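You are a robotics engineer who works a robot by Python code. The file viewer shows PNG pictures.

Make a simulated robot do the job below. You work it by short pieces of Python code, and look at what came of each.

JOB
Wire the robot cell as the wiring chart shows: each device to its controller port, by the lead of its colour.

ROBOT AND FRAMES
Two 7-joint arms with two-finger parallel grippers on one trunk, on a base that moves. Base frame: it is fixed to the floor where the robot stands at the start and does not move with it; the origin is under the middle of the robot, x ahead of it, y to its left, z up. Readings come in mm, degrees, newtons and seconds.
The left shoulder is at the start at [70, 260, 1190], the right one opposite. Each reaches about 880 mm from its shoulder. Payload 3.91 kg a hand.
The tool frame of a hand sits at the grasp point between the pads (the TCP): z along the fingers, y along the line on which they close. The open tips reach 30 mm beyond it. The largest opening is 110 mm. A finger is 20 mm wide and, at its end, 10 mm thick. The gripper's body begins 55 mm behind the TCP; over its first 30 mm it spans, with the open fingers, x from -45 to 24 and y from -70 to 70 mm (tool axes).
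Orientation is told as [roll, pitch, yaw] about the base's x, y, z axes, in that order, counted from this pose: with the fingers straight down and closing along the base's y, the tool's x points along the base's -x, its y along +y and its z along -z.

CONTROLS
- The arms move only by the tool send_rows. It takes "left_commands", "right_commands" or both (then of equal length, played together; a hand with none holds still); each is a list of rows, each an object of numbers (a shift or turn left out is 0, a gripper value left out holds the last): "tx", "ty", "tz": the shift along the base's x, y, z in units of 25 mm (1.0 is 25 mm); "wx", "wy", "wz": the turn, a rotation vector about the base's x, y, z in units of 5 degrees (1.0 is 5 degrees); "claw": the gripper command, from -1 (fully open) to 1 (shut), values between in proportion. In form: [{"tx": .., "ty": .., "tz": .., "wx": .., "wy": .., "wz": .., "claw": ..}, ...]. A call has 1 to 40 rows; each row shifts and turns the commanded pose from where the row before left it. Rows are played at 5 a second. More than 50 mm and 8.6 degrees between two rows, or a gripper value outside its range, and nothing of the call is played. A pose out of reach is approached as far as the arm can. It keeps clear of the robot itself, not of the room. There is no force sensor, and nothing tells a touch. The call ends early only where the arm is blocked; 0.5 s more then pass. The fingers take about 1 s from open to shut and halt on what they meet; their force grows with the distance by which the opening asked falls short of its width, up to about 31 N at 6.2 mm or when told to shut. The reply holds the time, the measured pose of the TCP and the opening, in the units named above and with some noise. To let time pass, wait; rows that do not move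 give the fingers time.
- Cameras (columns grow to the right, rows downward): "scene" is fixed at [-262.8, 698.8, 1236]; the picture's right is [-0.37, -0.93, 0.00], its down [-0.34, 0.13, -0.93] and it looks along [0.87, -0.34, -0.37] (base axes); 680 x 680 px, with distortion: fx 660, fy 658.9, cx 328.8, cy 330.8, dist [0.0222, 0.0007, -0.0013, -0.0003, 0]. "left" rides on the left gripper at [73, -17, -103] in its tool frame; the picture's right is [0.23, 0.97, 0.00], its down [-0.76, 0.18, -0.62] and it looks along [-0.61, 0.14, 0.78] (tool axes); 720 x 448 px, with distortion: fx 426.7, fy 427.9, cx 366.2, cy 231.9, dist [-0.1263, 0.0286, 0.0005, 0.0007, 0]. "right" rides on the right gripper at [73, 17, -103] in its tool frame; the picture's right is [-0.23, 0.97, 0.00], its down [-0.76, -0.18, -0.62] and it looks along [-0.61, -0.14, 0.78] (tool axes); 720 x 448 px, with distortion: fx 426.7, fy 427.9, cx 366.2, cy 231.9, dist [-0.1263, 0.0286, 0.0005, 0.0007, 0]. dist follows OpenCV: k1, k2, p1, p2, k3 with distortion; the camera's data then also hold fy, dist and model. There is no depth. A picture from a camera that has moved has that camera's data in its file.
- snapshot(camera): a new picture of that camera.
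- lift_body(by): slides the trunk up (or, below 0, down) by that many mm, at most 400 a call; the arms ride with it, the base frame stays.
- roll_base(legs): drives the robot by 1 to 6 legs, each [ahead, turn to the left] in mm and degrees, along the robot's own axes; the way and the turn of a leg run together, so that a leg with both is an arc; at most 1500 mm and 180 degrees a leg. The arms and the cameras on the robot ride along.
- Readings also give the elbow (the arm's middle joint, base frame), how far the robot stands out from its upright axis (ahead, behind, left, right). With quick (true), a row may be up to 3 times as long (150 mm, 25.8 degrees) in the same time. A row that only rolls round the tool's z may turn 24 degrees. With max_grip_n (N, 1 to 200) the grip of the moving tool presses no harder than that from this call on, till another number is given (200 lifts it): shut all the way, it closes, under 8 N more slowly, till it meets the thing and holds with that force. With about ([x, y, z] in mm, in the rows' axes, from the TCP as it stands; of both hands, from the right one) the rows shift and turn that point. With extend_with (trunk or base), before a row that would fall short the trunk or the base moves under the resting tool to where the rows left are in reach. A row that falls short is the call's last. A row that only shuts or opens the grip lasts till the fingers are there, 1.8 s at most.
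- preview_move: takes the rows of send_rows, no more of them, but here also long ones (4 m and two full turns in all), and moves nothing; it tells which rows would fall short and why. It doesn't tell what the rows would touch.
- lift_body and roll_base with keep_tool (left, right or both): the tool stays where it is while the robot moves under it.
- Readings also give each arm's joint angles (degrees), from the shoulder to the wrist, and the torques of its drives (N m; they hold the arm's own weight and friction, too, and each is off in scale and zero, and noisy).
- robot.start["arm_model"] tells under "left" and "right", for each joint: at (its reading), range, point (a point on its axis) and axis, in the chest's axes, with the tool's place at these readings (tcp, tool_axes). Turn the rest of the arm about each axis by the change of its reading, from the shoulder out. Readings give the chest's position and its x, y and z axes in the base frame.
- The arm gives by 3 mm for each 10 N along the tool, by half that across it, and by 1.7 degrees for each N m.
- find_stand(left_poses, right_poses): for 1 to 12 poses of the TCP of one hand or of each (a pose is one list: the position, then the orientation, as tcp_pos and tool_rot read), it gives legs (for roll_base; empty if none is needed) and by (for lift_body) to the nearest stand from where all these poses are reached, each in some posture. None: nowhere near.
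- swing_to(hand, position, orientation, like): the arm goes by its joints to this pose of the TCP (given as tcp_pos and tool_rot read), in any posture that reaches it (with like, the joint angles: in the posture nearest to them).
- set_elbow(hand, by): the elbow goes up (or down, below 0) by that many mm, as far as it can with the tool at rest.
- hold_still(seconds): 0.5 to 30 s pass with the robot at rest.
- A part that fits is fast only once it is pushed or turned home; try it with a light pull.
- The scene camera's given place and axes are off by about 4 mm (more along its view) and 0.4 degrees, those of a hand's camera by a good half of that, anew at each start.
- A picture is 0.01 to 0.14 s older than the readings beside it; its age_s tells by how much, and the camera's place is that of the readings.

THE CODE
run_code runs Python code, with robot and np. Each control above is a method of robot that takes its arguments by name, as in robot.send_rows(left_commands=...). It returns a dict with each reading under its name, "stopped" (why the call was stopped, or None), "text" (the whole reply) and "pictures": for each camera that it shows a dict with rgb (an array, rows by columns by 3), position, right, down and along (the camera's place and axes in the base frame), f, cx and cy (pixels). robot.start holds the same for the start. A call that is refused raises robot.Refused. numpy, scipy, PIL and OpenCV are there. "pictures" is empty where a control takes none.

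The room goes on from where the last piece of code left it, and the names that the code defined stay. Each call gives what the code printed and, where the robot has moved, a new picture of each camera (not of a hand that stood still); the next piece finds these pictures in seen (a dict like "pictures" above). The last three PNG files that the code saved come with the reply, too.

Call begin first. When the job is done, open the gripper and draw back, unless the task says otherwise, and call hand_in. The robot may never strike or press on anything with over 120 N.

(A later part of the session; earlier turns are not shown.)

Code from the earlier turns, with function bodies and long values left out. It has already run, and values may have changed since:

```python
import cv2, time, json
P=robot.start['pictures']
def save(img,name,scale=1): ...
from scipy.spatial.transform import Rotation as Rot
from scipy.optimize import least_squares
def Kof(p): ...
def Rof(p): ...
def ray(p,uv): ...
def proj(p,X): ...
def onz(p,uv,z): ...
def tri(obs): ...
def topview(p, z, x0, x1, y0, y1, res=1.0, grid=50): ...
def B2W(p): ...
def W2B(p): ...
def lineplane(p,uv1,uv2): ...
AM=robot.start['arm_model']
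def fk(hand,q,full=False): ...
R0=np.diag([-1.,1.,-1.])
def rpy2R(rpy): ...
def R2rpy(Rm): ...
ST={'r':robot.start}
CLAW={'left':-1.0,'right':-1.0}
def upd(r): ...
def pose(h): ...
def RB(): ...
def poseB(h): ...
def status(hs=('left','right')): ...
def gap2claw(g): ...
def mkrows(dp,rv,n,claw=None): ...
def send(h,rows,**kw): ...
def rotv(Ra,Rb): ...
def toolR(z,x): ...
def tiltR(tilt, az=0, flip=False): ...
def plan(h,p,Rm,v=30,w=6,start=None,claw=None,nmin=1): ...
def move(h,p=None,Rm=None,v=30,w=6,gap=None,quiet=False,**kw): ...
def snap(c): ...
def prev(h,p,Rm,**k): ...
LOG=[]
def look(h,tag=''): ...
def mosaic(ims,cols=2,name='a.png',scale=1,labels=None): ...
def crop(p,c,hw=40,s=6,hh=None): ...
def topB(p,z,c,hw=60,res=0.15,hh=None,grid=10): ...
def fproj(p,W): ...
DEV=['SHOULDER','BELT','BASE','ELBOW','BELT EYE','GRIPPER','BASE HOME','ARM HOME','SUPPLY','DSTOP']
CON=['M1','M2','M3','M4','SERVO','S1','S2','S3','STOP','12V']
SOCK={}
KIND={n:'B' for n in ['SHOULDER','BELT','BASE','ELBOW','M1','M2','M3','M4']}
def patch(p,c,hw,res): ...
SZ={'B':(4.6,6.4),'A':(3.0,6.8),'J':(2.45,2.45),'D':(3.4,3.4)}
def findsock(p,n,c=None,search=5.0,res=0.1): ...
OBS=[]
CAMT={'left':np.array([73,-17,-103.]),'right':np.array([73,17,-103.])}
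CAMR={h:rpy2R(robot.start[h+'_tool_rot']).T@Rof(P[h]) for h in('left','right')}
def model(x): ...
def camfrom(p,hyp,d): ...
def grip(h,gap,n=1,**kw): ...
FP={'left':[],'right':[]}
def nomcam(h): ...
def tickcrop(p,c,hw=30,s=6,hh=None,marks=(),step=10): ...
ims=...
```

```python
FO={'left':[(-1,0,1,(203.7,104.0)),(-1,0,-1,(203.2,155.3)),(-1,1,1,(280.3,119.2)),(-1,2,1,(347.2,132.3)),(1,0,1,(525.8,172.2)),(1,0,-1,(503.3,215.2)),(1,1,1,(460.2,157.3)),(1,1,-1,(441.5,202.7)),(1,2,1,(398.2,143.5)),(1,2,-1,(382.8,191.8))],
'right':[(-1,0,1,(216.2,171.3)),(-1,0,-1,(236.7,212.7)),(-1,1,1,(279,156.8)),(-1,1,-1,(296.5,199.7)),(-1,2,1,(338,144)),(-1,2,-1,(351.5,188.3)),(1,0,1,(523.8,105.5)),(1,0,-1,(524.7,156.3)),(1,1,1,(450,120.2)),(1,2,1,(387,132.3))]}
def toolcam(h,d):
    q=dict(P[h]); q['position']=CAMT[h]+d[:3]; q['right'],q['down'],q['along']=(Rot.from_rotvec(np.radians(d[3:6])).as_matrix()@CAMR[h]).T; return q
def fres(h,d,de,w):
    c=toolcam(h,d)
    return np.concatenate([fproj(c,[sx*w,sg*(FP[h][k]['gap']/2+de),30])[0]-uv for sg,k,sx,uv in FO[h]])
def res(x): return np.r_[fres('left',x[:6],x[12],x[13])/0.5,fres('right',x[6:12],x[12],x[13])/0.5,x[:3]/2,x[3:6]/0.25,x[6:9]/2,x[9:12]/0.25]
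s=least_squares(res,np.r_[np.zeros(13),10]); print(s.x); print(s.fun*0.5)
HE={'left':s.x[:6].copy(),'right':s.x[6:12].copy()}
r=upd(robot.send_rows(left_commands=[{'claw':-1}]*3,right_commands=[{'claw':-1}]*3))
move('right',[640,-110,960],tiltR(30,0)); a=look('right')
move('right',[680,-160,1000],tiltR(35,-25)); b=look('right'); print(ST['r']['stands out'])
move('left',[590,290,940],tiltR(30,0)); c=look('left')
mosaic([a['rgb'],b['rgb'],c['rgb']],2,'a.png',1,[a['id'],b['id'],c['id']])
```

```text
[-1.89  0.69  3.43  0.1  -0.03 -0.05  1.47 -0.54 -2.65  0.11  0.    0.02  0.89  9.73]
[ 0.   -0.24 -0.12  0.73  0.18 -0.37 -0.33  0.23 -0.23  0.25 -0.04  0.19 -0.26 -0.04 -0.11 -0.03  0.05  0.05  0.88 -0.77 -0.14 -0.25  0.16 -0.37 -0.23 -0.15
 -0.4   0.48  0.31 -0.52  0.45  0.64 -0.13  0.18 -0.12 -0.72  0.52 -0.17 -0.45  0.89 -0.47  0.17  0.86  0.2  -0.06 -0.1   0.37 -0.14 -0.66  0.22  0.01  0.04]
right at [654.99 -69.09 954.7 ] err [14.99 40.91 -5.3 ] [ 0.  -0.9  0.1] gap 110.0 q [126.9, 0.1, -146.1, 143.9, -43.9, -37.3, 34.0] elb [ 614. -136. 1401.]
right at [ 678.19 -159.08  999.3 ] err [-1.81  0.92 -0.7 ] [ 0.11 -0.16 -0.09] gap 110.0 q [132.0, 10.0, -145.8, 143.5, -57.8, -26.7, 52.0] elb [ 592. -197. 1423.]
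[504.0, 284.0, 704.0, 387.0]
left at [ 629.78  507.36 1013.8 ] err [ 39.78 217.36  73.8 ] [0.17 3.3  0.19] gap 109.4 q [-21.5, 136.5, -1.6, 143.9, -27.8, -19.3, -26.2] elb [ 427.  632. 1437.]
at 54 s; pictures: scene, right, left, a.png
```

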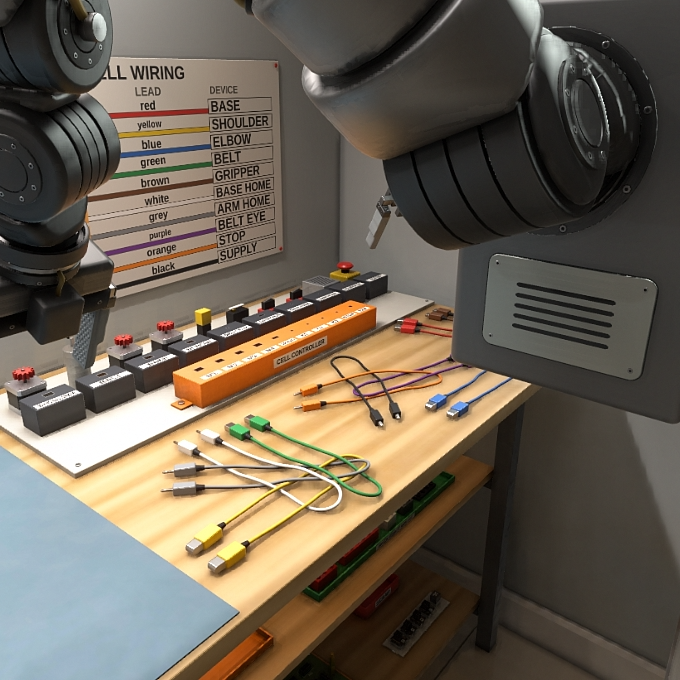

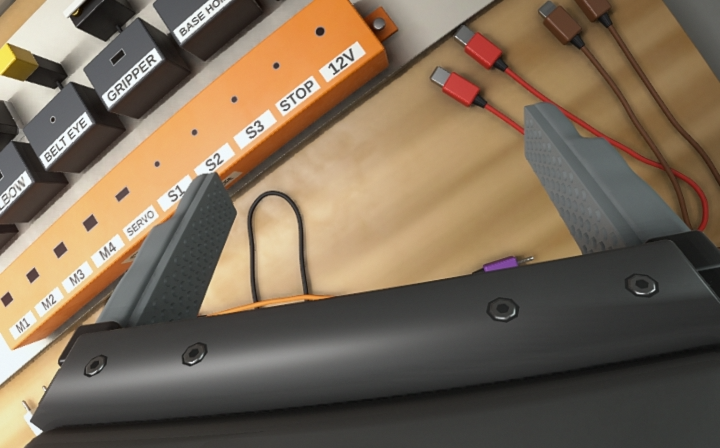

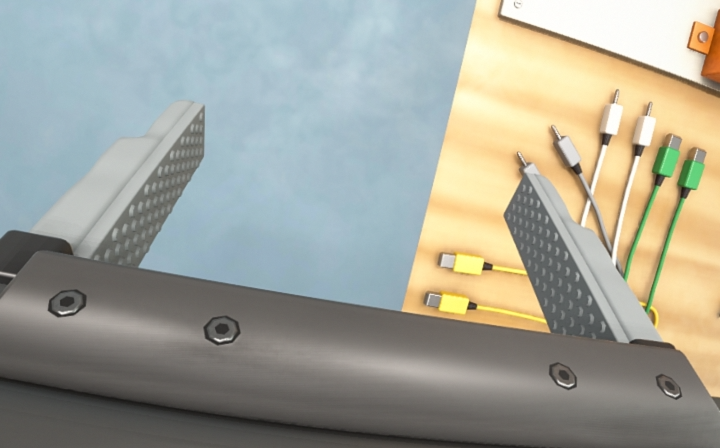

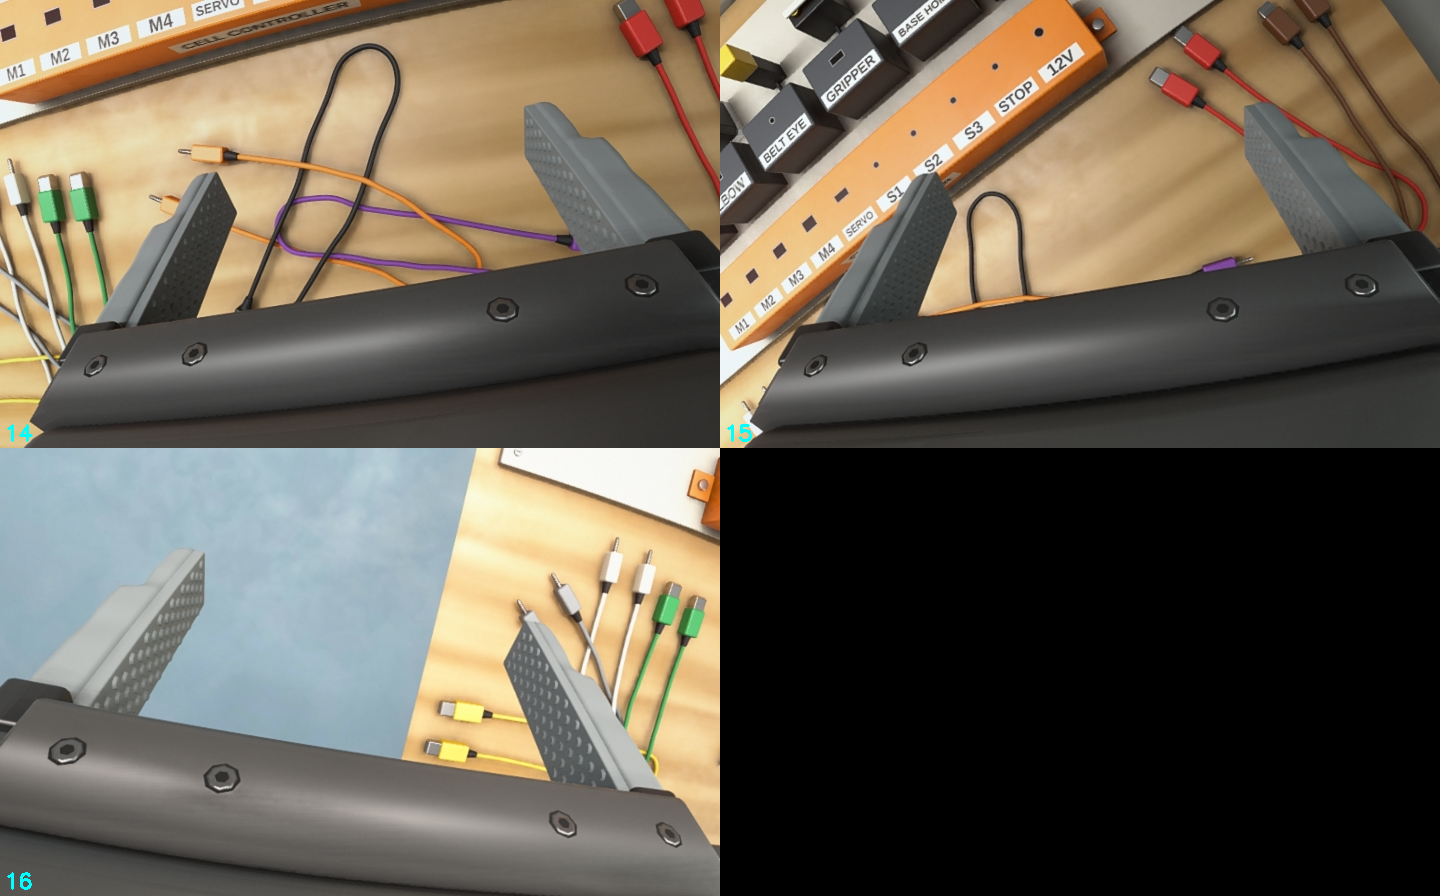

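```python
def rodr(a,th):
    K=np.array([[0,-a[2],a[1]],[a[2],0,-a[0]],[-a[1],a[0],0]])
    return np.eye(3)+np.sin(th)[:,None,None]*K+(1-np.cos(th))[:,None,None]*(K@K)
AMn={}
for h in AM:
    m=AM[h]; ax=np.array(m['axis']);ax/=np.linalg.norm(ax,axis=1)[:,None]; u,s_,vt=np.linalg.svd(np.array(m['tool_axes']).T)
    AMn[h]=dict(ax=ax,pt=np.array(m['point']),at=np.array(m['at']),tcp=np.array(m['tcp']),T=u@vt,lo=np.array(m['range'])[:,0],hi=np.array(m['range'])[:,1])
def fkb(h,Q):
    m=AMn[h];N=len(Q);Rm=np.tile(np.eye(3),(N,1,1));t=np.zeros((N,3));pts=np.zeros((N,7,3));axs=np.zeros((N,7,3))
    for i in range(7):
        pts[:,i]=Rm@m['pt'][i]+t; axs[:,i]=Rm@m['ax'][i]
        Ri=rodr(m['ax'][i],np.radians(Q[:,i]-m['at'][i]))
        t=t+np.einsum('nij,nj->ni',Rm,m['pt'][i]-Ri@m['pt'][i]); Rm=Rm@Ri
    return Rm@m['tcp']+t,Rm@m['T'],pts,axs
def chestB():
    r=ST['r']; return W2B(r['chest position']),RB().T@np.array(r['chest axes']).T
def iks(h,p,Rm,chest=None,N=120,seed=0,Q0=None,it=40):
    c,Rc=chest if chest is not None else chestB()
    pc=Rc.T@(np.array(p,float)-c);Rt=Rc.T@Rm;m=AMn[h]
    Q=np.random.default_rng(seed).uniform(m['lo'],m['hi'],(N,7)) if Q0 is None else np.array(Q0,float).reshape(-1,7)
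    for k in range(it):
        x,Rx,pts,axs=fkb(h,Q)
        e=np.c_[(pc-x)/300,Rot.from_matrix(Rt@Rx.transpose(0,2,1)).as_rotvec()]
        J=np.concatenate([np.cross(axs,x[:,None]-pts)/300,axs],2).transpose(0,2,1)
        dq=np.einsum('nji,nj->ni',J,np.linalg.solve(J@J.transpose(0,2,1)+1e-3*np.eye(6),e[...,None])[...,0])
        dq=np.degrees(dq); dq*=np.minimum(1,25/(abs(dq).max(1)+1e-9))[:,None]
        Q=np.clip(Q+dq,m['lo'],m['hi'])
    ok=np.linalg.norm(e,axis=1)<3e-3
    Q=Q[ok];pts=pts[ok]@Rc.T+c
    mar=np.minimum(Q-m['lo'],m['hi']-Q).min(1) if len(Q) else np.zeros(0)
    return Q,mar,pts
def best(h,p,Rm,chest=None,N=120):
    Q,mar,pts=iks(h,p,Rm,chest,N)
    if len(Q)==0: return None
    ok=(pts[:,3:6,1].min(1)>-390)&(pts[:,3:5,2].min(1)>880)
    if not ok.any(): return None
    i=np.argmax(np.where(ok,mar,-99)); return Q[i],mar[i],pts[i,3]
t=time.time()
for zc in (1250,1330,1410):
    ch=(np.array([225.,111,zc]),np.eye(3)); print('chest',zc)
    for nm,u,z,Rm,vs in [('pick55',690,800,tiltR(55,0),(350,200,50,-100,-250)),('ins35',895,865,tiltR(35,0,True),(354,274,194,114,34,-46,-126,-206,-286,-366)),('ins70',792,855,tiltR(70,0),(174,94,14,-66,-186))]:
        for h in('left','right'):
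            out=[best(h,[u,v,z],Rm,ch,60) for v in vs]
            print(nm,h,[(v,None if o is None else int(o[1])) for v,o in zip(vs,out)])
print(time.time()-t)
```

```text
chest 1250
pick55 left [(350, 18), (200, 19), (50, 21), (-100, None), (-250, None)]
pick55 right [(350, None), (200, 15), (50, 20), (-100, 11), (-250, 29)]
ins35 left [(354, 38), (274, 35), (194, 30), (114, 23), (34, 12), (-46, None), (-126, None), (-206, None), (-286, None), (-366, None)]
ins35 right [(354, None), (274, None), (194, 11), (114, 22), (34, 29), (-46, 35), (-126, 38), (-206, 44), (-286, 30), (-366, 21)]
ins70 left [(174, 17), (94, 22), (14, 13), (-66, 2), (-186, None)]
ins70 right [(174, 17), (94, 20), (14, 12), (-66, 5), (-186, 16)]
chest 1330
pick55 left [(350, 30), (200, 16), (50, 17), (-100, None), (-250, None)]
pick55 right [(350, None), (200, 14), (50, 14), (-100, 23), (-250, 33)]
ins35 left [(354, 49), (274, 43), (194, 33), (114, 22), (34, 7), (-46, None), (-126, None), (-206, None), (-286, None), (-366, None)]
ins35 right [(354, None), (274, None), (194, 5), (114, 21), (34, 32), (-46, 42), (-126, 49), (-206, 52), (-286, 54), (-366, 39)]
ins70 left [(174, 16), (94, 19), (14, 8), (-66, None), (-186, None)]
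ins70 right [(174, 14), (94, 17), (14, 16), (-66, 20), (-186, 32)]
chest 1410
pick55 left [(350, 39), (200, 30), (50, 12), (-100, None), (-250, None)]
pick55 right [(350, None), (200, 6), (50, 29), (-100, 37), (-250, 49)]
ins35 left [(354, 47), (274, 38), (194, 28), (114, 14), (34, None), (-46, None), (-126, None), (-206, None), (-286, None), (-366, None)]
ins35 right [(354, None), (274, None), (194, None), (114, 13), (34, 27), (-46, 37), (-126, 46), (-206, 53), (-286, 50), (-366, 39)]
ins70 left [(174, 27), (94, 15), (14, None), (-66, None), (-186, None)]
ins70 right [(174, 6), (94, 20), (14, 28), (-66, 31), (-186, 42)]
3.441988945007324
at 54 s; pictures: none, as the robot has not moved
```

```python
r=upd(robot.lift_body(by=1335-ST['r']['chest position'][2])); status()
move('right',[700,-160,1000],tiltR(30,0)); 
move('right',[620,-130,900],tiltR(35,0)); a=look('right')
move('left',[640,420,900],tiltR(30,0)); 
move('left',[580,280,900],tiltR(35,0)); c=look('left')
status()
```

```text
left B [ 629.45  507.78 1154.6 ] z [ 0.45  0.01 -0.89] x [ 0.89 -0.    0.45] gap 109.4 q [-21.6, 137.2, -2.4, 143.8, -26.8, -19.5, -26.5] elb [ 428.67  629.53 1579.  ]
right B [ 679.61 -160.23 1140.5 ] z [ 0.52 -0.24 -0.82] x [ 0.74 -0.35  0.57] gap 110.0 q [131.9, 9.9, -146.1, 143.4, -57.6, -27.0, 51.9] elb [ 591.22 -198.46 1568.2 ]
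t 56.8 base [225.49 111.41] 29.1 chest z 1334.9 out [505.0, 284.0, 601.0, 385.0]
right at [ 699.82 -162.47 1000.3 ] err [-0.18 -2.47  0.3 ] [ 0.   0.2 -0.1] gap 110.0 q [95.5, 39.9, -123.3, 129.5, -60.0, -44.6, -7.1] elb [ 601. -374. 1347.]
right at [ 618.72 -127.73  899.1 ] err [-1.28  2.27 -0.9 ] [-0.25 -0.1   0.13] gap 110.0 q [75.6, 24.4, -131.0, 129.4, -75.4, -73.0, 22.9] elb [ 634. -287. 1226.]
left at [637.66 449.59 987.4 ] err [-2.34 29.59 87.4 ] [-0.09  1.4   0.05] gap 109.4 q [-66.6, 146.6, 5.3, 136.9, -4.2, -51.2, -30.1] elb [ 601.  576. 1434.]
left at [637.26 449.7  987.5 ] err [ 57.26 169.7   87.5 ] [-0.01  6.4   0.1 ] gap 109.4 q [-66.6, 146.7, 5.3, 136.9, -4.2, -51.3, -30.1] elb [ 606.  576. 1434.]
left B [637.29 449.34 987.6 ] z [ 0.48  0.   -0.88] x [0.88 0.   0.48] gap 109.4 q [-66.6, 146.7, 5.3, 136.9, -4.2, -51.3, -30.1] elb [ 605.89  575.8  1434.5 ]
right B [ 618.74 -128.09  898.9 ] z [ 0.58 -0.   -0.82] x [0.82 0.   0.58] gap 110.0 q [75.7, 23.9, -131.6, 129.2, -75.7, -73.0, 23.9] elb [ 634.2  -282.52 1227.5 ]
t 64.1 base [225.49 111.41] 29.1 chest z 1335.6 out [491.0, 284.0, 543.0, 469.0]
at 64 s; pictures: scene, right, left
```

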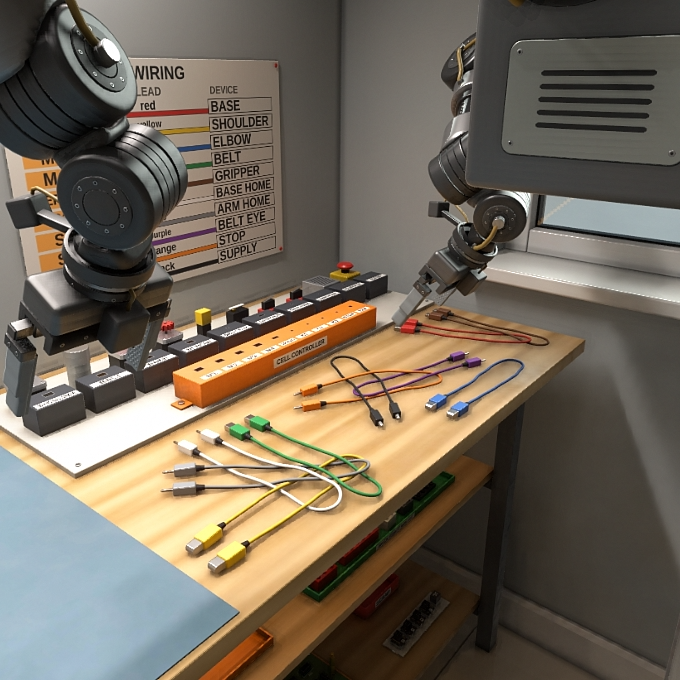

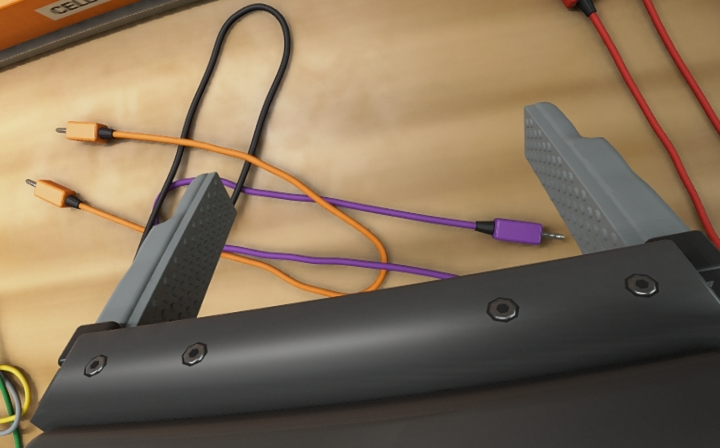

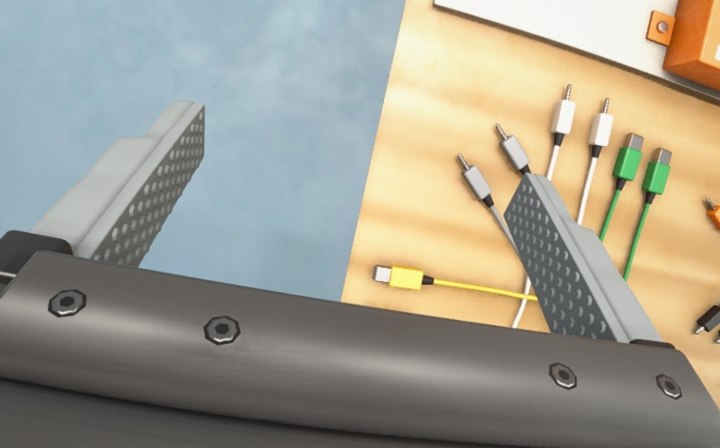

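```python
def family(h,p,Rm,n=8,chest=None):
    Q,mar,pts=iks(h,p,Rm,chest,300)
    o=np.argsort(pts[:,3,2])
    for i in o[np.linspace(0,len(o)-1,n).astype(int)] if len(o) else []: print('  ',np.round(Q[i]),int(mar[i]),'elb',np.round(pts[i,3]))
print('L hover');family('left',[660,400,950],tiltR(35,0))
print('L pick');family('left',[690,212,800],tiltR(55,0))
print('L ins');family('left',[895,274,865],tiltR(35,0,True))
print('R hover');family('right',[660,-128,950],tiltR(35,0))
print('R ins70');family('right',[792,54,855],tiltR(70,0))
print('R ins35');family('right',[895,-126,865],tiltR(35,0,True))
```

```text
L hover
   [ -7.  -0.   1. 132.  22. -90. 158.] 12 elb [285. 369. 956.]
   [ -1. -21.  26. 132. -13. -90. 159.] 1 elb [315. 245. 978.]
   [ 11.  35. -51. 132.  84. -91. 155.] 0 elb [ 379.  567. 1022.]
   [ 43.  50. -65. 131. -84. -63. -25.] 0 elb [ 487.  642. 1151.]
   [  67.   52. -101.  132.  -62.  -63.  -24.] 12 elb [ 533.  649. 1231.]
   [  87.   45. -132.  132.  -41.  -63.  -23.] 12 elb [ 579.  622. 1300.]
   [  95.   38. -147.  132.  -28.  -63.  -23.] 0 elb [ 606.  591. 1337.]
   [ 95. -15. 147. 132.  52. -63. -19.] 0 elb [ 667.  286. 1343.]
L pick
   [  -0.    8.  -52.   92.   48.  -36. -172.] 0 elb [315. 398. 957.]
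   [   1.    9.  -55.   92.   50.  -37. -170.] 1 elb [324. 406. 959.]
   [   6.   12.  -64.   91.   54.  -40. -165.] 6 elb [348. 423. 963.]
   [  20.   17.  -88.   89.   65.  -51. -151.] 19 elb [423. 453. 987.]
   [  26.   18.  -99.   88.   68.  -56. -144.] 16 elb [ 455.  456. 1001.]
   [  64.    6. -143.   95.   -7.  -84.  -30.] 4 elb [ 626.  390. 1147.]
   [  64.    4. -140.   94.  -27.  -84.  -13.] 6 elb [ 627.  376. 1149.]
   [  65.   -8. -147.   88.  -68.  -77.   35.] 0 elb [ 622.  297. 1153.]
L ins
   [ 25.  -3. -15.  73.  13. -64.   3.] 19 elb [ 484.  340. 1006.]
   [ 27.   4. -23.  74.   0. -65.  24.] 26 elb [ 494.  381. 1011.]
   [ 26. -16.   1.  71.  30. -58. -30.] 7 elb [ 483.  267. 1021.]
   [ 34.  13. -37.  73. -20. -62.  57.] 35 elb [ 525.  435. 1039.]
   [ 39.  17. -47.  72. -28. -59.  73.] 39 elb [ 546.  456. 1062.]
   [ 47.  20. -61.  71. -35. -53.  91.] 42 elb [ 574.  473. 1097.]
   [ 66.  20. -97.  70. -37. -40. 124.] 43 elb [ 629.  471. 1181.]
   [  84.    8. -142.   72.  -26.  -25.  160.] 5 elb [ 670.  401. 1273.]
R hover
   [  -7.    1.   -1.  132.  -16.  -90. -163.] 8 elb [ 282. -155.  956.]
   [  -1.  -23.   29.  131.  -55.  -90. -161.] 0 elb [320. -16. 981.]
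   [  29.   41.  -80.  131.   70.  -90. -167.] 4 elb [ 446. -375. 1069.]
   [  41.   41.  -98.  131.   84.  -90. -168.] 0 elb [ 492. -375. 1101.]
   [  74.   34. -110.  131.  -84.  -63.   12.] 0 elb [ 610. -338. 1237.]
   [  79.   32. -118.  131.  -78.  -63.   12.] 6 elb [ 621. -329. 1258.]
   [  95.   18. -147.  131.  -49.  -63.   13.] 0 elb [ 661. -254. 1344.]
   [  95.   18. -147.  131.  -49.  -63.   13.] 0 elb [ 661. -253. 1344.]
R ins70
   [  10.   -2.  -48.   78.   45.  -21. -172.] 0 elb [ 379. -116.  967.]
   [  10.   -2.  -49.   78.   45.  -21. -172.] 0 elb [ 379. -117.  967.]
   [  2. -12. -27.  80.  30. -13. 172.] 0 elb [335. -56. 970.]
   [  1. -14. -23.  81.  27. -12. 169.] 2 elb [330. -44. 973.]
   [ -2. -23.  -9.  82.  15.  -9. 158.] 0 elb [317.   2. 988.]
   [  39.    8. -109.   73.   67.  -55. -132.] 16 elb [ 528. -178. 1037.]
   [  69.   -2. -143.   82.  -11.  -84.  -26.] 3 elb [ 639. -117. 1177.]
   [  70.  -11. -146.   76.  -52.  -79.   17.] 1 elb [ 631.  -60. 1183.]
R ins35
   [ 24.   0.  -5.  75.   2. -64.   4.] 23 elb [ 476. -149. 1002.]
   [ 24.  -8.   4.  75.  16. -63. -19.] 14 elb [ 478. -100. 1007.]
   [ 29.  14. -24.  74. -23. -61.  45.] 37 elb [ 499. -233. 1026.]
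   [ 33.  19. -32.  74. -29. -58.  59.] 41 elb [ 513. -258. 1044.]
   [ 38.  23. -44.  73. -33. -54.  74.] 46 elb [ 533. -282. 1070.]
   [ 48.  28. -63.  72. -36. -47.  92.] 47 elb [ 562. -303. 1113.]
   [  69.   27. -106.   73.  -32.  -33.  124.] 41 elb [ 620. -298. 1205.]
   [  86.  -21.  147.   75.   15.  -22. -149.] 0 elb [ 653.  -33. 1284.]
at 64 s; pictures: none, as the robot has not moved
```

```python
class Short(Exception): pass
def move(h,p=None,Rm=None,v=30,w=6,gap=None,quiet=True,tol=6,**kw):
    p0,R_=poseB(h)
    p=p0 if p is None else np.array(p,float); Rm=R_ if Rm is None else Rm
    r=send(h,plan(h,p,Rm,v,w,claw=None if gap is None else gap2claw(gap)),**kw)
    p1,R1=poseB(h); e=p1-p; er=rotv(Rm,R1); bad=np.linalg.norm(e)>tol or np.linalg.norm(er)>3 or r.get('stopped')
    if not quiet or bad: print(h,'at',p1,'err',e,er,'gap',r[h+'_finger_gap'],'q',r[h+'_joint angles'],'elb',np.round(W2B(r[h+'_elbow'])))
    if r['stands out'][3]-W2B(r['robot x, y, heading'][:2]+[0])[1]>445: print('WARNING near right wall',r['stands out'])
    if bad: raise Short(r['text'].split('time:')[0])
    return r
def swing(h,p,Rm,like=None):
    kw={} if like is None else {'like':[float(x) for x in like]}
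    r=upd(robot.swing_to(hand=h,position=B2W(p).tolist(),orientation=R2rpy(RB()@Rm).tolist(),**kw))
    print('swung',h,poseB(h)[0],'q',r[h+'_joint angles'],'elb',np.round(W2B(r[h+'_elbow'])),r['stands out']); return r
move('right',[680,-128,1000],None)
move('left',[680,470,1060],None,quiet=False)
family('left',[720,330,1010],tiltR(52,0))
```

```text
left at [ 678.6   469.97 1059.  ] err [-1.4  -0.03 -1.  ] [-0.18 -0.   -0.1 ] gap 109.4 q [-51.7, 136.4, 15.6, 135.4, -27.1, -34.6, -24.6] elb [ 534.  623. 1485.]
   [ 11.  11.  -2. 131. -84. -83. -87.] 0 elb [398. 438. 975.]
   [ 11.  15.  -6. 131. -78. -83. -88.] 6 elb [398. 461. 980.]
   [  7. -23.  -4. 131.  75. -70.  92.] 0 elb [370. 220. 994.]
   [ 17.  33. -31. 131. -45. -83. -91.] 12 elb [ 418.  562. 1030.]
   [ 31.  45. -59. 131. -16. -83. -95.] 12 elb [ 460.  617. 1098.]
   [ 47.  49. -84. 131.   5. -83. -98.] 12 elb [ 500.  632. 1151.]
   [  72.   44. -124.  131.   37.  -83. -103.] 12 elb [ 569.  611. 1229.]
   [  84.   34. -147.  131.   61.  -83. -106.] 0 elb [ 617.  564. 1274.]
at 66 s; pictures: scene, right, left
```

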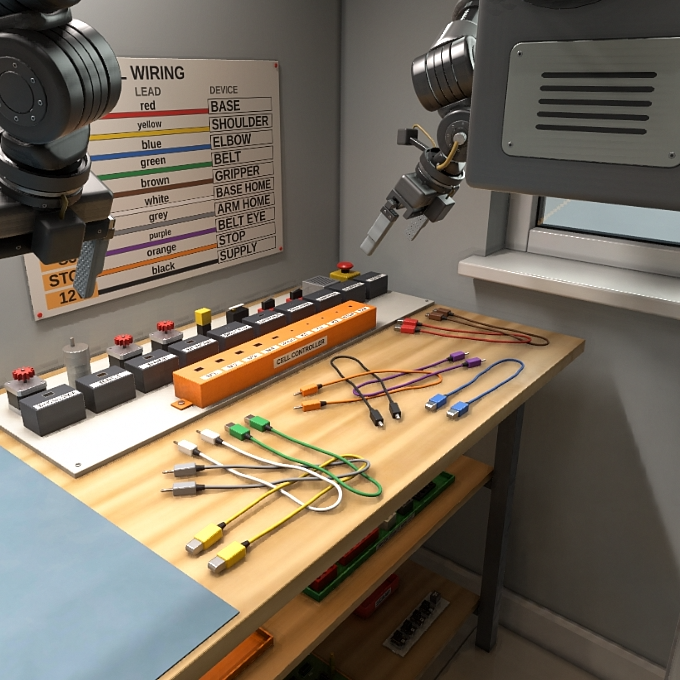

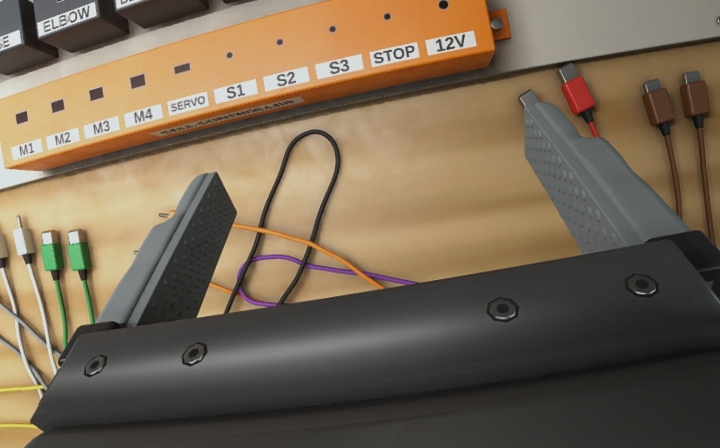

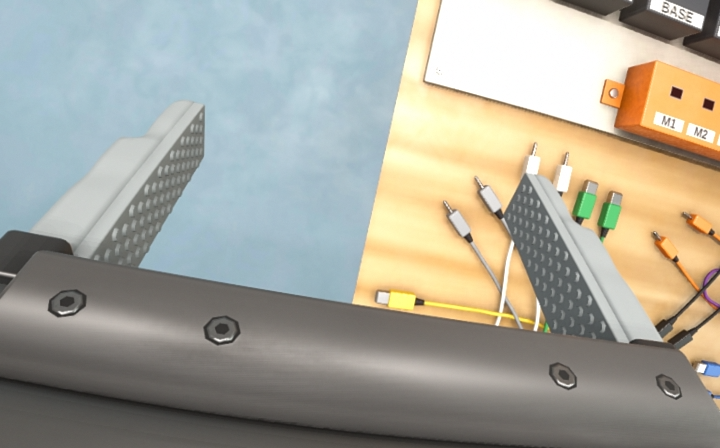

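```python
b=best('left',[780,400,1020],tiltR(38,0,True)); print(b)
swing('left',[780,400,1020],tiltR(38,0,True),b[0])
move('left',[860,270,930],tiltR(38,0,True),quiet=False); a=look('left')
move('left',[800,150,920],tiltR(25,0,True),quiet=False); b=look('left')
move('left',[850,130,900],tiltR(35,-25,True),quiet=False); c=look('left')
move('left',[800,200,960],tiltR(15,20,True),quiet=False); d=look('left')
mosaic([p['rgb'] for p in (a,b,c,d)],2,'a.png',1,[p['id'] for p in (a,b,c,d)])
```

```text
(array([ 80.76,  48.94, -97.4 , 118.08, -61.08, -46.51, 148.88]), np.float64(22.917737229340943), array([ 564.52,  634.  , 1287.04]))
swung left [ 780.    399.62 1020.1 ] q [79.8, 49.1, -95.3, 118.6, -63.0, -46.6, 149.6] elb [ 564.  636. 1283.] [579.0, 284.0, 594.0, 493.0]
left at [860.58 268.89 929.9 ] err [ 0.58 -1.11 -0.1 ] [ 0.39 -0.1   0.21] gap 109.4 q [72.1, 25.0, -98.0, 89.5, -50.1, -48.6, 140.1] elb [ 634.  503. 1218.]
left at [797.56 151.62 921.7 ] err [-2.44  1.62  1.7 ] [-0.18  0.3   0.02] gap 109.4 q [69.8, 7.4, -91.4, 81.3, -73.0, -42.5, 158.2] elb [ 653.  385. 1205.]
left at [850.01 129.99 899.1 ] err [ 0.01 -0.01 -0.9 ] [ 0.22 -0.1  -0.03] gap 109.4 q [70.6, 11.1, -102.5, 76.7, -37.7, -34.9, 116.2] elb [ 649.  412. 1202.]
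left at [801.27 198.58 960.7 ] err [ 1.27 -1.42  0.7 ] [-0.27 -0.1   0.02] gap 109.4 q [29.5, -5.2, -24.1, 90.5, -8.5, -108.8, 52.2] elb [ 508.  323. 1020.]
at 82 s; pictures: scene, left, a.png
```

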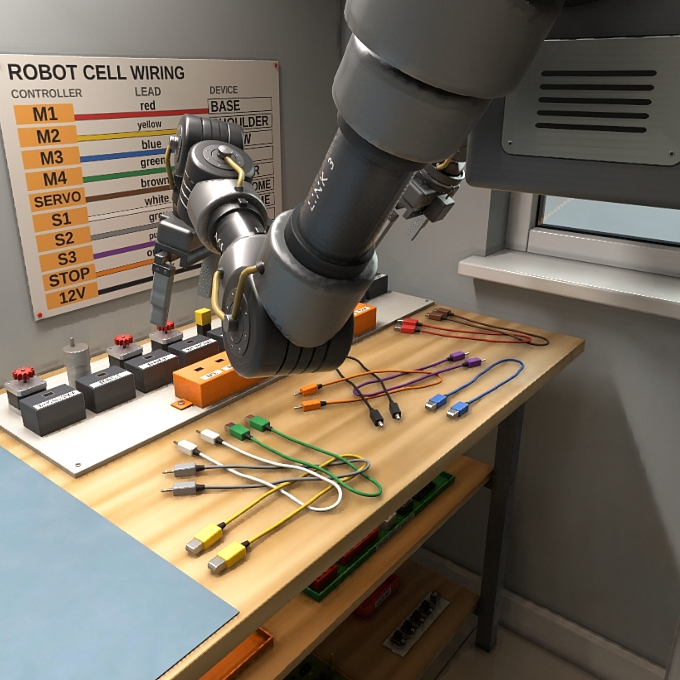

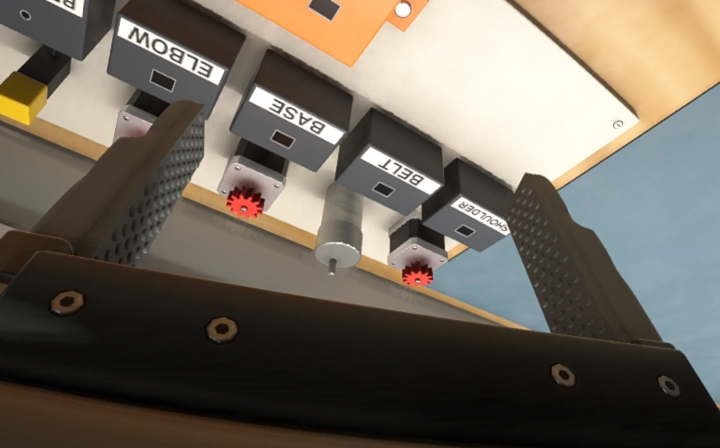

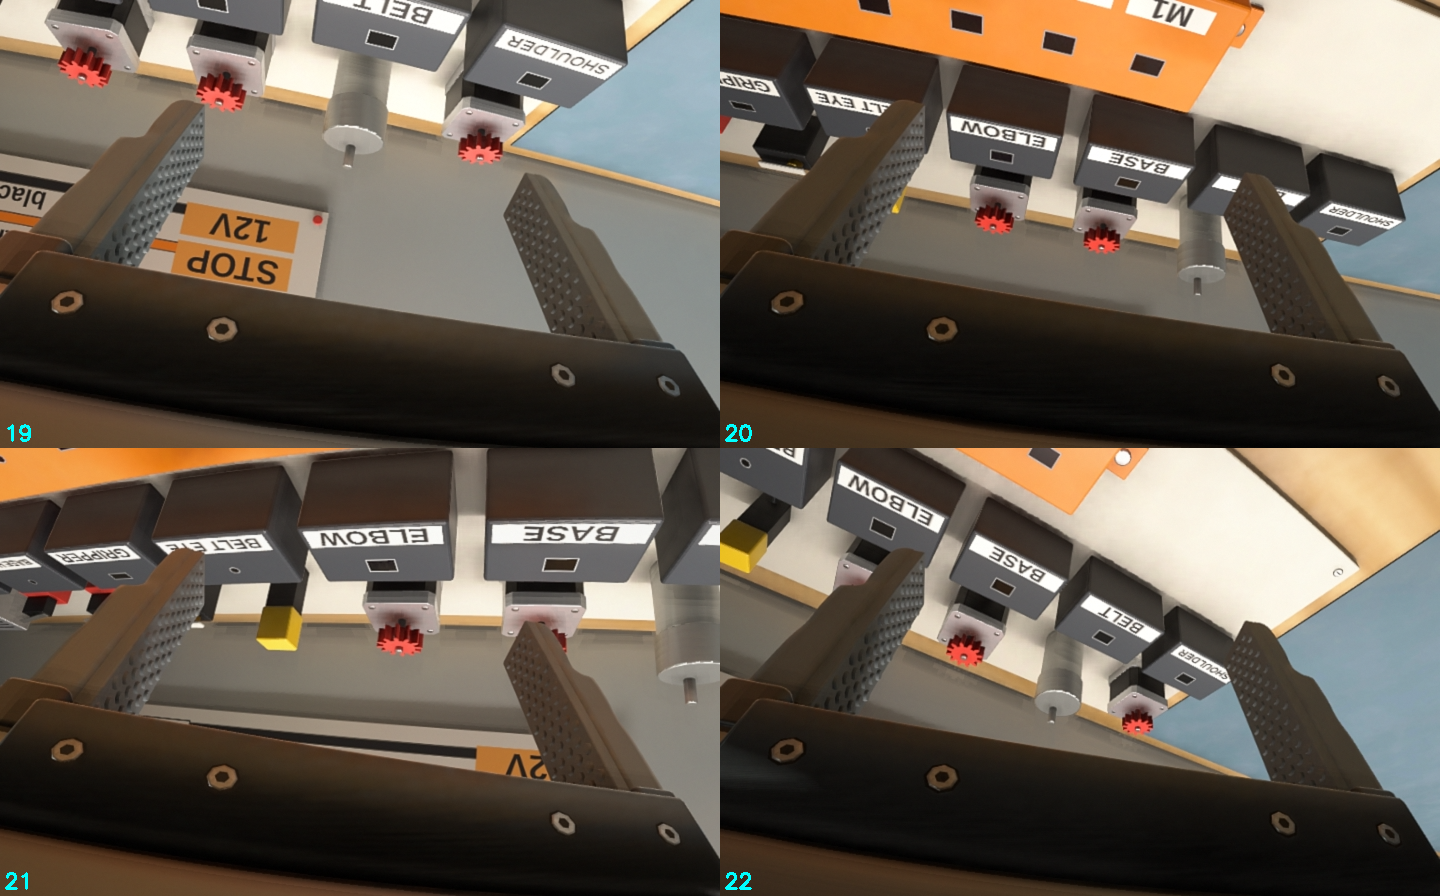

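```python
def rollR(Rm,deg): return Rm@Rot.from_euler('z',deg,degrees=True).as_matrix()
def prows(h,wps,v=30,w=7,gap=None):
    st=poseB(h);rows=[]
    for wp in wps:
        p=st[0] if wp[0] is None else np.array(wp[0],float); Rm=st[1] if wp[1] is None else wp[1]
        rows+=plan(h,p,Rm,wp[2] if len(wp)>2 else v,w,start=st,claw=None if gap is None else gap2claw(gap)); st=(p,Rm)
    return rows,st
def ppath(h,wps,show=True):
    n=1
    while True:
        rows,_=prows(h,wps,30*n,7*n)
        if len(rows)<=40: break
        n*=1.3
    t=robot.preview_move(**{h+'_commands':rows})['text']
    if show: print(len(rows),t)
    return t.startswith('every row')
def path(h,wps,v=30,w=7,gap=None,check=True,quiet=False,tol=8):
    if check and not ppath(h,wps,False):
        ppath(h,wps); raise Short('preview')
    rows,st=prows(h,wps,v,w,gap); r=send(h,rows)
    p1,R1=poseB(h); e=p1-st[0]; er=rotv(st[1],R1); bad=np.linalg.norm(e)>tol or np.linalg.norm(er)>3 or r.get('stopped')
    if not quiet or bad: print(h,'at',p1,'err',e,er,'gap',r[h+'_finger_gap'],'q',r[h+'_joint angles'],'elb',np.round(W2B(r[h+'_elbow'])))
    if r['stands out'][3]-W2B(r['robot x, y, heading'][:2]+[0])[1]>445: print('WARNING near right wall',r['stands out'])
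    if bad: raise Short(r['text'].split('time:')[0])
    return r
Rf=tiltR(52,0,True)
path('left',[([800,220,940],Rf),(None,rollR(Rf,90)),(None,rollR(Rf,180))]); a=look('left')
path('left',[([770,130,890],tiltR(55,0))]); b=look('left')
path('left',[([850,260,900],tiltR(55,0))]); c=look('left')
path('left',[([670,212,850],tiltR(52,0))]); d=look('left')
mosaic([p['rgb'] for p in (a,b,c,d)],2,'a.png',1,[p['id'] for p in (a,b,c,d)])
```

```text
left at [800.07 220.63 939.3 ] err [ 0.07  0.63 -0.7 ] [-0.12  0.   -0.16] gap 109.4 q [82.5, 11.2, -124.8, 102.1, -52.9, -66.4, -3.2] elb [ 667.  416. 1268.]
left at [770.42 131.47 889.8 ] err [ 0.42  1.47 -0.2 ] [ 0.23 -0.2   0.03] gap 109.4 q [70.5, -1.9, -119.9, 88.0, -61.5, -73.6, 1.3] elb [ 648.  330. 1190.]
left at [850.42 261.08 901.5 ] err [0.42 1.08 1.5 ] [-0.12  0.1   0.04] gap 109.4 q [81.0, 14.9, -135.6, 91.6, -18.1, -61.7, -29.6] elb [ 661.  444. 1253.]
left at [670.32 210.63 849.7 ] err [ 0.32 -1.37 -0.3 ] [-0.25 -0.   -0.02] gap 109.4 q [63.0, 14.3, -127.8, 107.6, -22.6, -89.6, -30.7] elb [ 620.  434. 1145.]
at 96 s; pictures: scene, left, a.png
```

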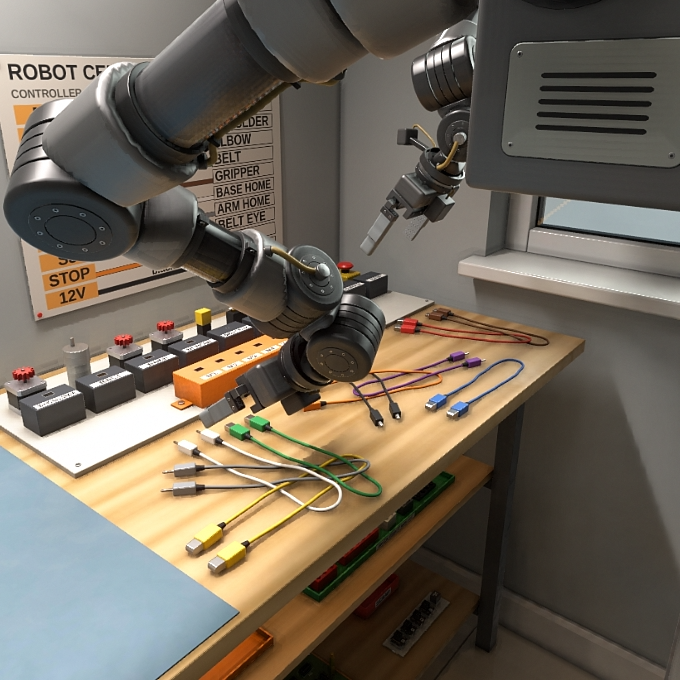

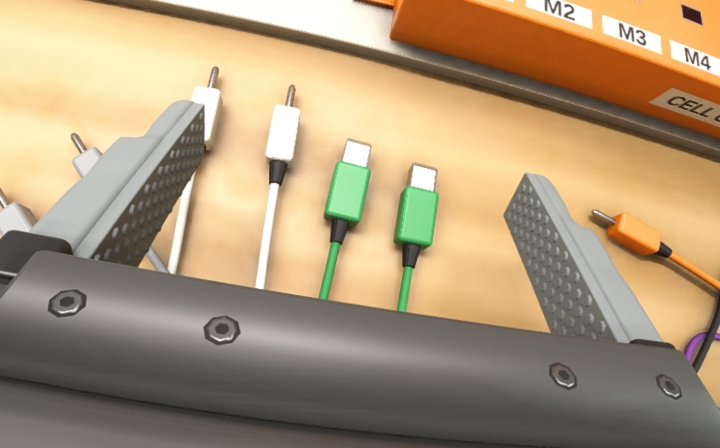

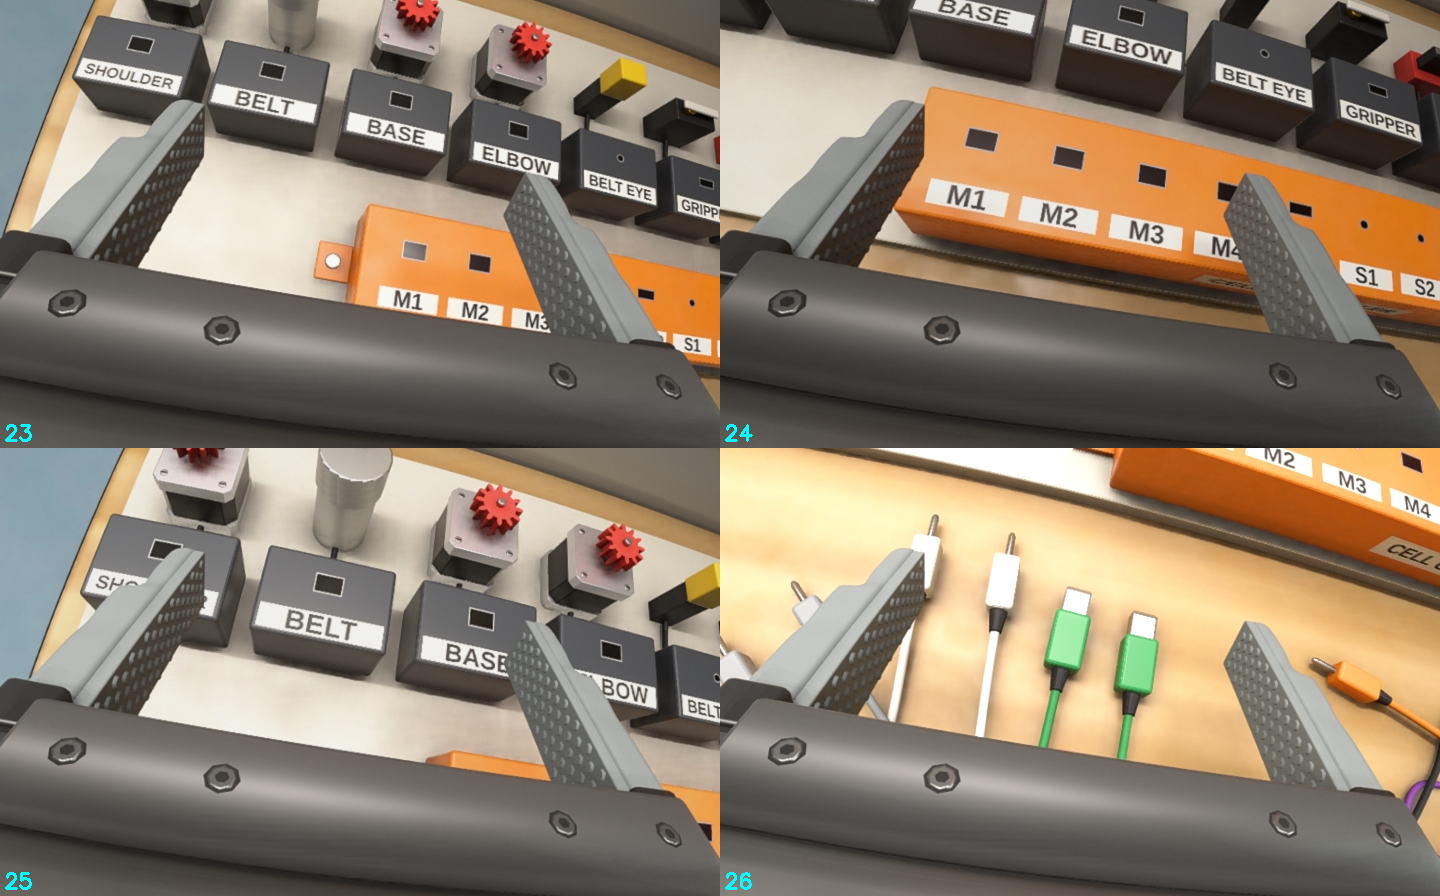

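```python
def cal(p,mix=0.0,he=None):
    h=p['hand']; d=(he or HE)[h]; q=dict(p)
    Rt,tcp=p['Rt'],p['tcp']
    if mix:
        Rt2=Rof(p)@CAMR[h].T; tcp2=p['position']-Rt2@CAMT[h]
        Rt=Rot.from_rotvec(np.radians(rotv(Rt,Rt2))*mix).as_matrix()@Rt; tcp=tcp+(tcp2-tcp)*mix
    q['position']=tcp+Rt@(CAMT[h]+d[:3]); q['right'],q['down'],q['along']=(Rt@Rot.from_rotvec(np.radians(d[3:6])).as_matrix()@CAMR[h]).T
    return q
SOCK=model(np.array([814.5,-6.5,828,-0.6,92.4,0.5,40,80,-0.5]))
OBS=[];ims=[]
for p0 in LOG:
    if p0['tag']=='finger' and p0['id'] not in(13,): continue
    p=cal(p0)
    for n in SOCK:
        uv=fproj(p,B2W(SOCK[n]))[0]
        if 15<uv[0]<705 and 12<uv[1]<330 and np.linalg.norm(B2W(SOCK[n])-p['position'])<330:
            X,sc=findsock(p,n,search=6)
            if sc>0.58:
                OBS.append((p['id'],n,fproj(p,B2W(X))[0])); im=patch(p,X,9,0.2); cv2.circle(im,(45,45),1,(255,0,0),-1); cv2.putText(im,f"{p['id']} {n}",(0,12),0,0.35,(0,255,255),1); ims.append(im)
mosaic(ims,14,'a.png'); ids=sorted(set(o[0] for o in OBS)); print(len(OBS),ids)
FIT={}
for mix in(0,0.5,1):
    def res(x):
        M=model(x); he={'left':x[9:15],'right':x[15:21]}; cs={i:cal(LOG[i],mix,he) for i in ids}
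        return np.r_[np.concatenate([fproj(cs[i],B2W(M[n]))[0]-uv for i,n,uv in OBS]),fres('left',x[9:15],0.89,9.73)*2,fres('right',x[15:21],0.89,9.73)*2,x[12:15]/0.3,x[18:21]/0.3]
    s=least_squares(res,np.r_[814.5,-6.5,828,-0.6,92.4,0.5,40,80,-0.5,HE['left'],HE['right']],loss='soft_l1'); FIT[mix]=s.x
    f=s.fun[:2*len(OBS)].reshape(-1,2)
    print(mix,s.x,np.sqrt(np.mean(f**2)))
    for i in ids: print(i,np.round(f[[k for k,o in enumerate(OBS) if o[0]==i]].mean(0),1),end='; ')
    print()
```

```text
67 [0, 1, 2, 3, 4, 5, 6, 13, 19, 20, 21, 22, 23, 24, 25, 26]
0 [816.06  -6.13 829.3   -0.59  92.02   0.02  40.11  80.06  -0.69  -1.74   0.34   3.71  -0.06  -0.13  -0.04   1.73  -0.38  -2.39   0.19  -0.12  -0.01] 0.9315698003598517
0 [1.2 0.4]; 1 [-0.5 -0.3]; 2 [ 0.2 -1.2]; 3 [0.2 0.5]; 4 [-0.   0.8]; 5 [-1.6 -1.1]; 6 [-0.8 -0.8]; 13 [0.9 0.6]; 19 [ 1.3 -0.3]; 20 [ 0.1 -0.3]; 21 [-2.1  1.8]; 22 [0.9 0.8]; 23 [-0.4 -1.3]; 24 [0.1 0.4]; 25 [1.  1.7]; 26 [-0.6  0.3]; 
0.5 [815.9   -5.96 829.26  -0.66  92.09   0.28  40.01  79.99  -0.69  -1.66   0.41   4.07  -0.05  -0.22  -0.03   2.57  -1.16  -2.43  -0.13  -0.42  -0.05] 0.9795408869185032
0 [1.4 0.7]; 1 [0. 1.]; 2 [ 0.6 -0.9]; 3 [-0.  -0.3]; 4 [-0.4  0.7]; 5 [-0.6 -0.5]; 6 [-1.  -0.1]; 13 [ 2.2 -0.1]; 19 [-0.2  0.3]; 20 [ 0.9 -0. ]; 21 [-0.   2.4]; 22 [0.5 0.7]; 23 [ 0.3 -2. ]; 24 [-0.4  0.4]; 25 [-0.3  1.6]; 26 [-0.7 -0.7]; 
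1 [815.86  -5.96 829.09  -0.72  92.05   0.63  39.92  79.93  -0.73  -1.56   0.52   4.27  -0.03  -0.29  -0.01   3.45  -2.12  -2.57  -0.53  -0.71  -0.11] 1.4835976665284232
0 [1.5 1.2]; 1 [0.5 2.5]; 2 [ 0.9 -0.4]; 3 [-0.3 -1. ]; 4 [-0.6  0.5]; 5 [0.4 0. ]; 6 [-1.4  0.5]; 13 [ 3.4 -0.8]; 19 [-1.8  0.7]; 20 [1.6 0.3]; 21 [1.8 2.7]; 22 [0.3 0.5]; 23 [ 1.1 -2.6]; 24 [-0.7  0.3]; 25 [-1.6  1.8]; 26 [-1.1 -1.6];
at 96 s; pictures: a.png
```

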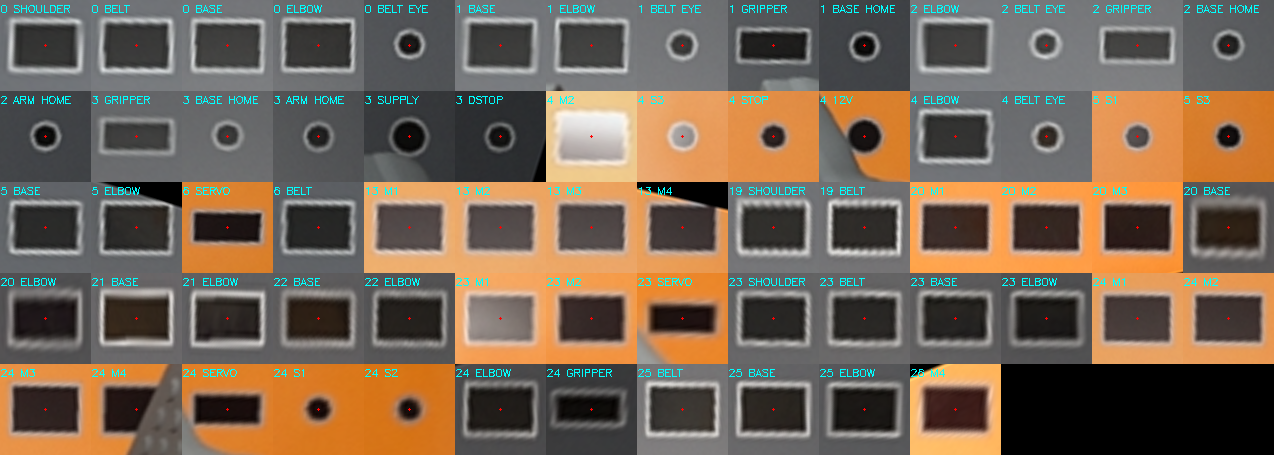

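```python
x=FIT[0]; HE={'left':x[9:15].copy(),'right':x[15:21].copy()}
SOCK=model(np.array([816.0,-6.05,829.1,-0.62,92.05,0.05,40,80,-0.3])); YAW=-0.62
print({k:np.round(v,1).tolist() for k,v in SOCK.items()})
save(tickcrop(LOG[26],(350,170),100,6,95),'a.png')
save(tickcrop(LOG[7],(445,215),105,6,75),'b.png')
```

```text
{'M1': [817.9, 173.9, 829.1], 'M2': [817.5, 133.9, 829.1], 'M3': [817.1, 93.9, 829.1], 'M4': [816.6, 53.9, 829.1], 'SERVO': [816.2, 13.9, 829.1], 'S1': [815.8, -26.0, 829.1], 'S2': [815.4, -66.0, 829.1], 'S3': [814.9, -106.0, 829.1], 'STOP': [814.5, -146.0, 829.1], '12V': [814.1, -186.0, 829.1], 'SHOULDER': [911.9, 353.0, 828.8], 'BELT': [911.1, 273.0, 828.8], 'BASE': [910.2, 193.0, 828.8], 'ELBOW': [909.3, 113.0, 828.8], 'BELT EYE': [908.5, 33.0, 828.8], 'GRIPPER': [907.6, -47.0, 828.8], 'BASE HOME': [906.7, -127.0, 828.8], 'ARM HOME': [905.9, -207.0, 828.8], 'SUPPLY': [905.0, -287.0, 828.8], 'DSTOP': [904.1, -367.0, 828.8]}
at 96 s; pictures: a.png, b.png
```

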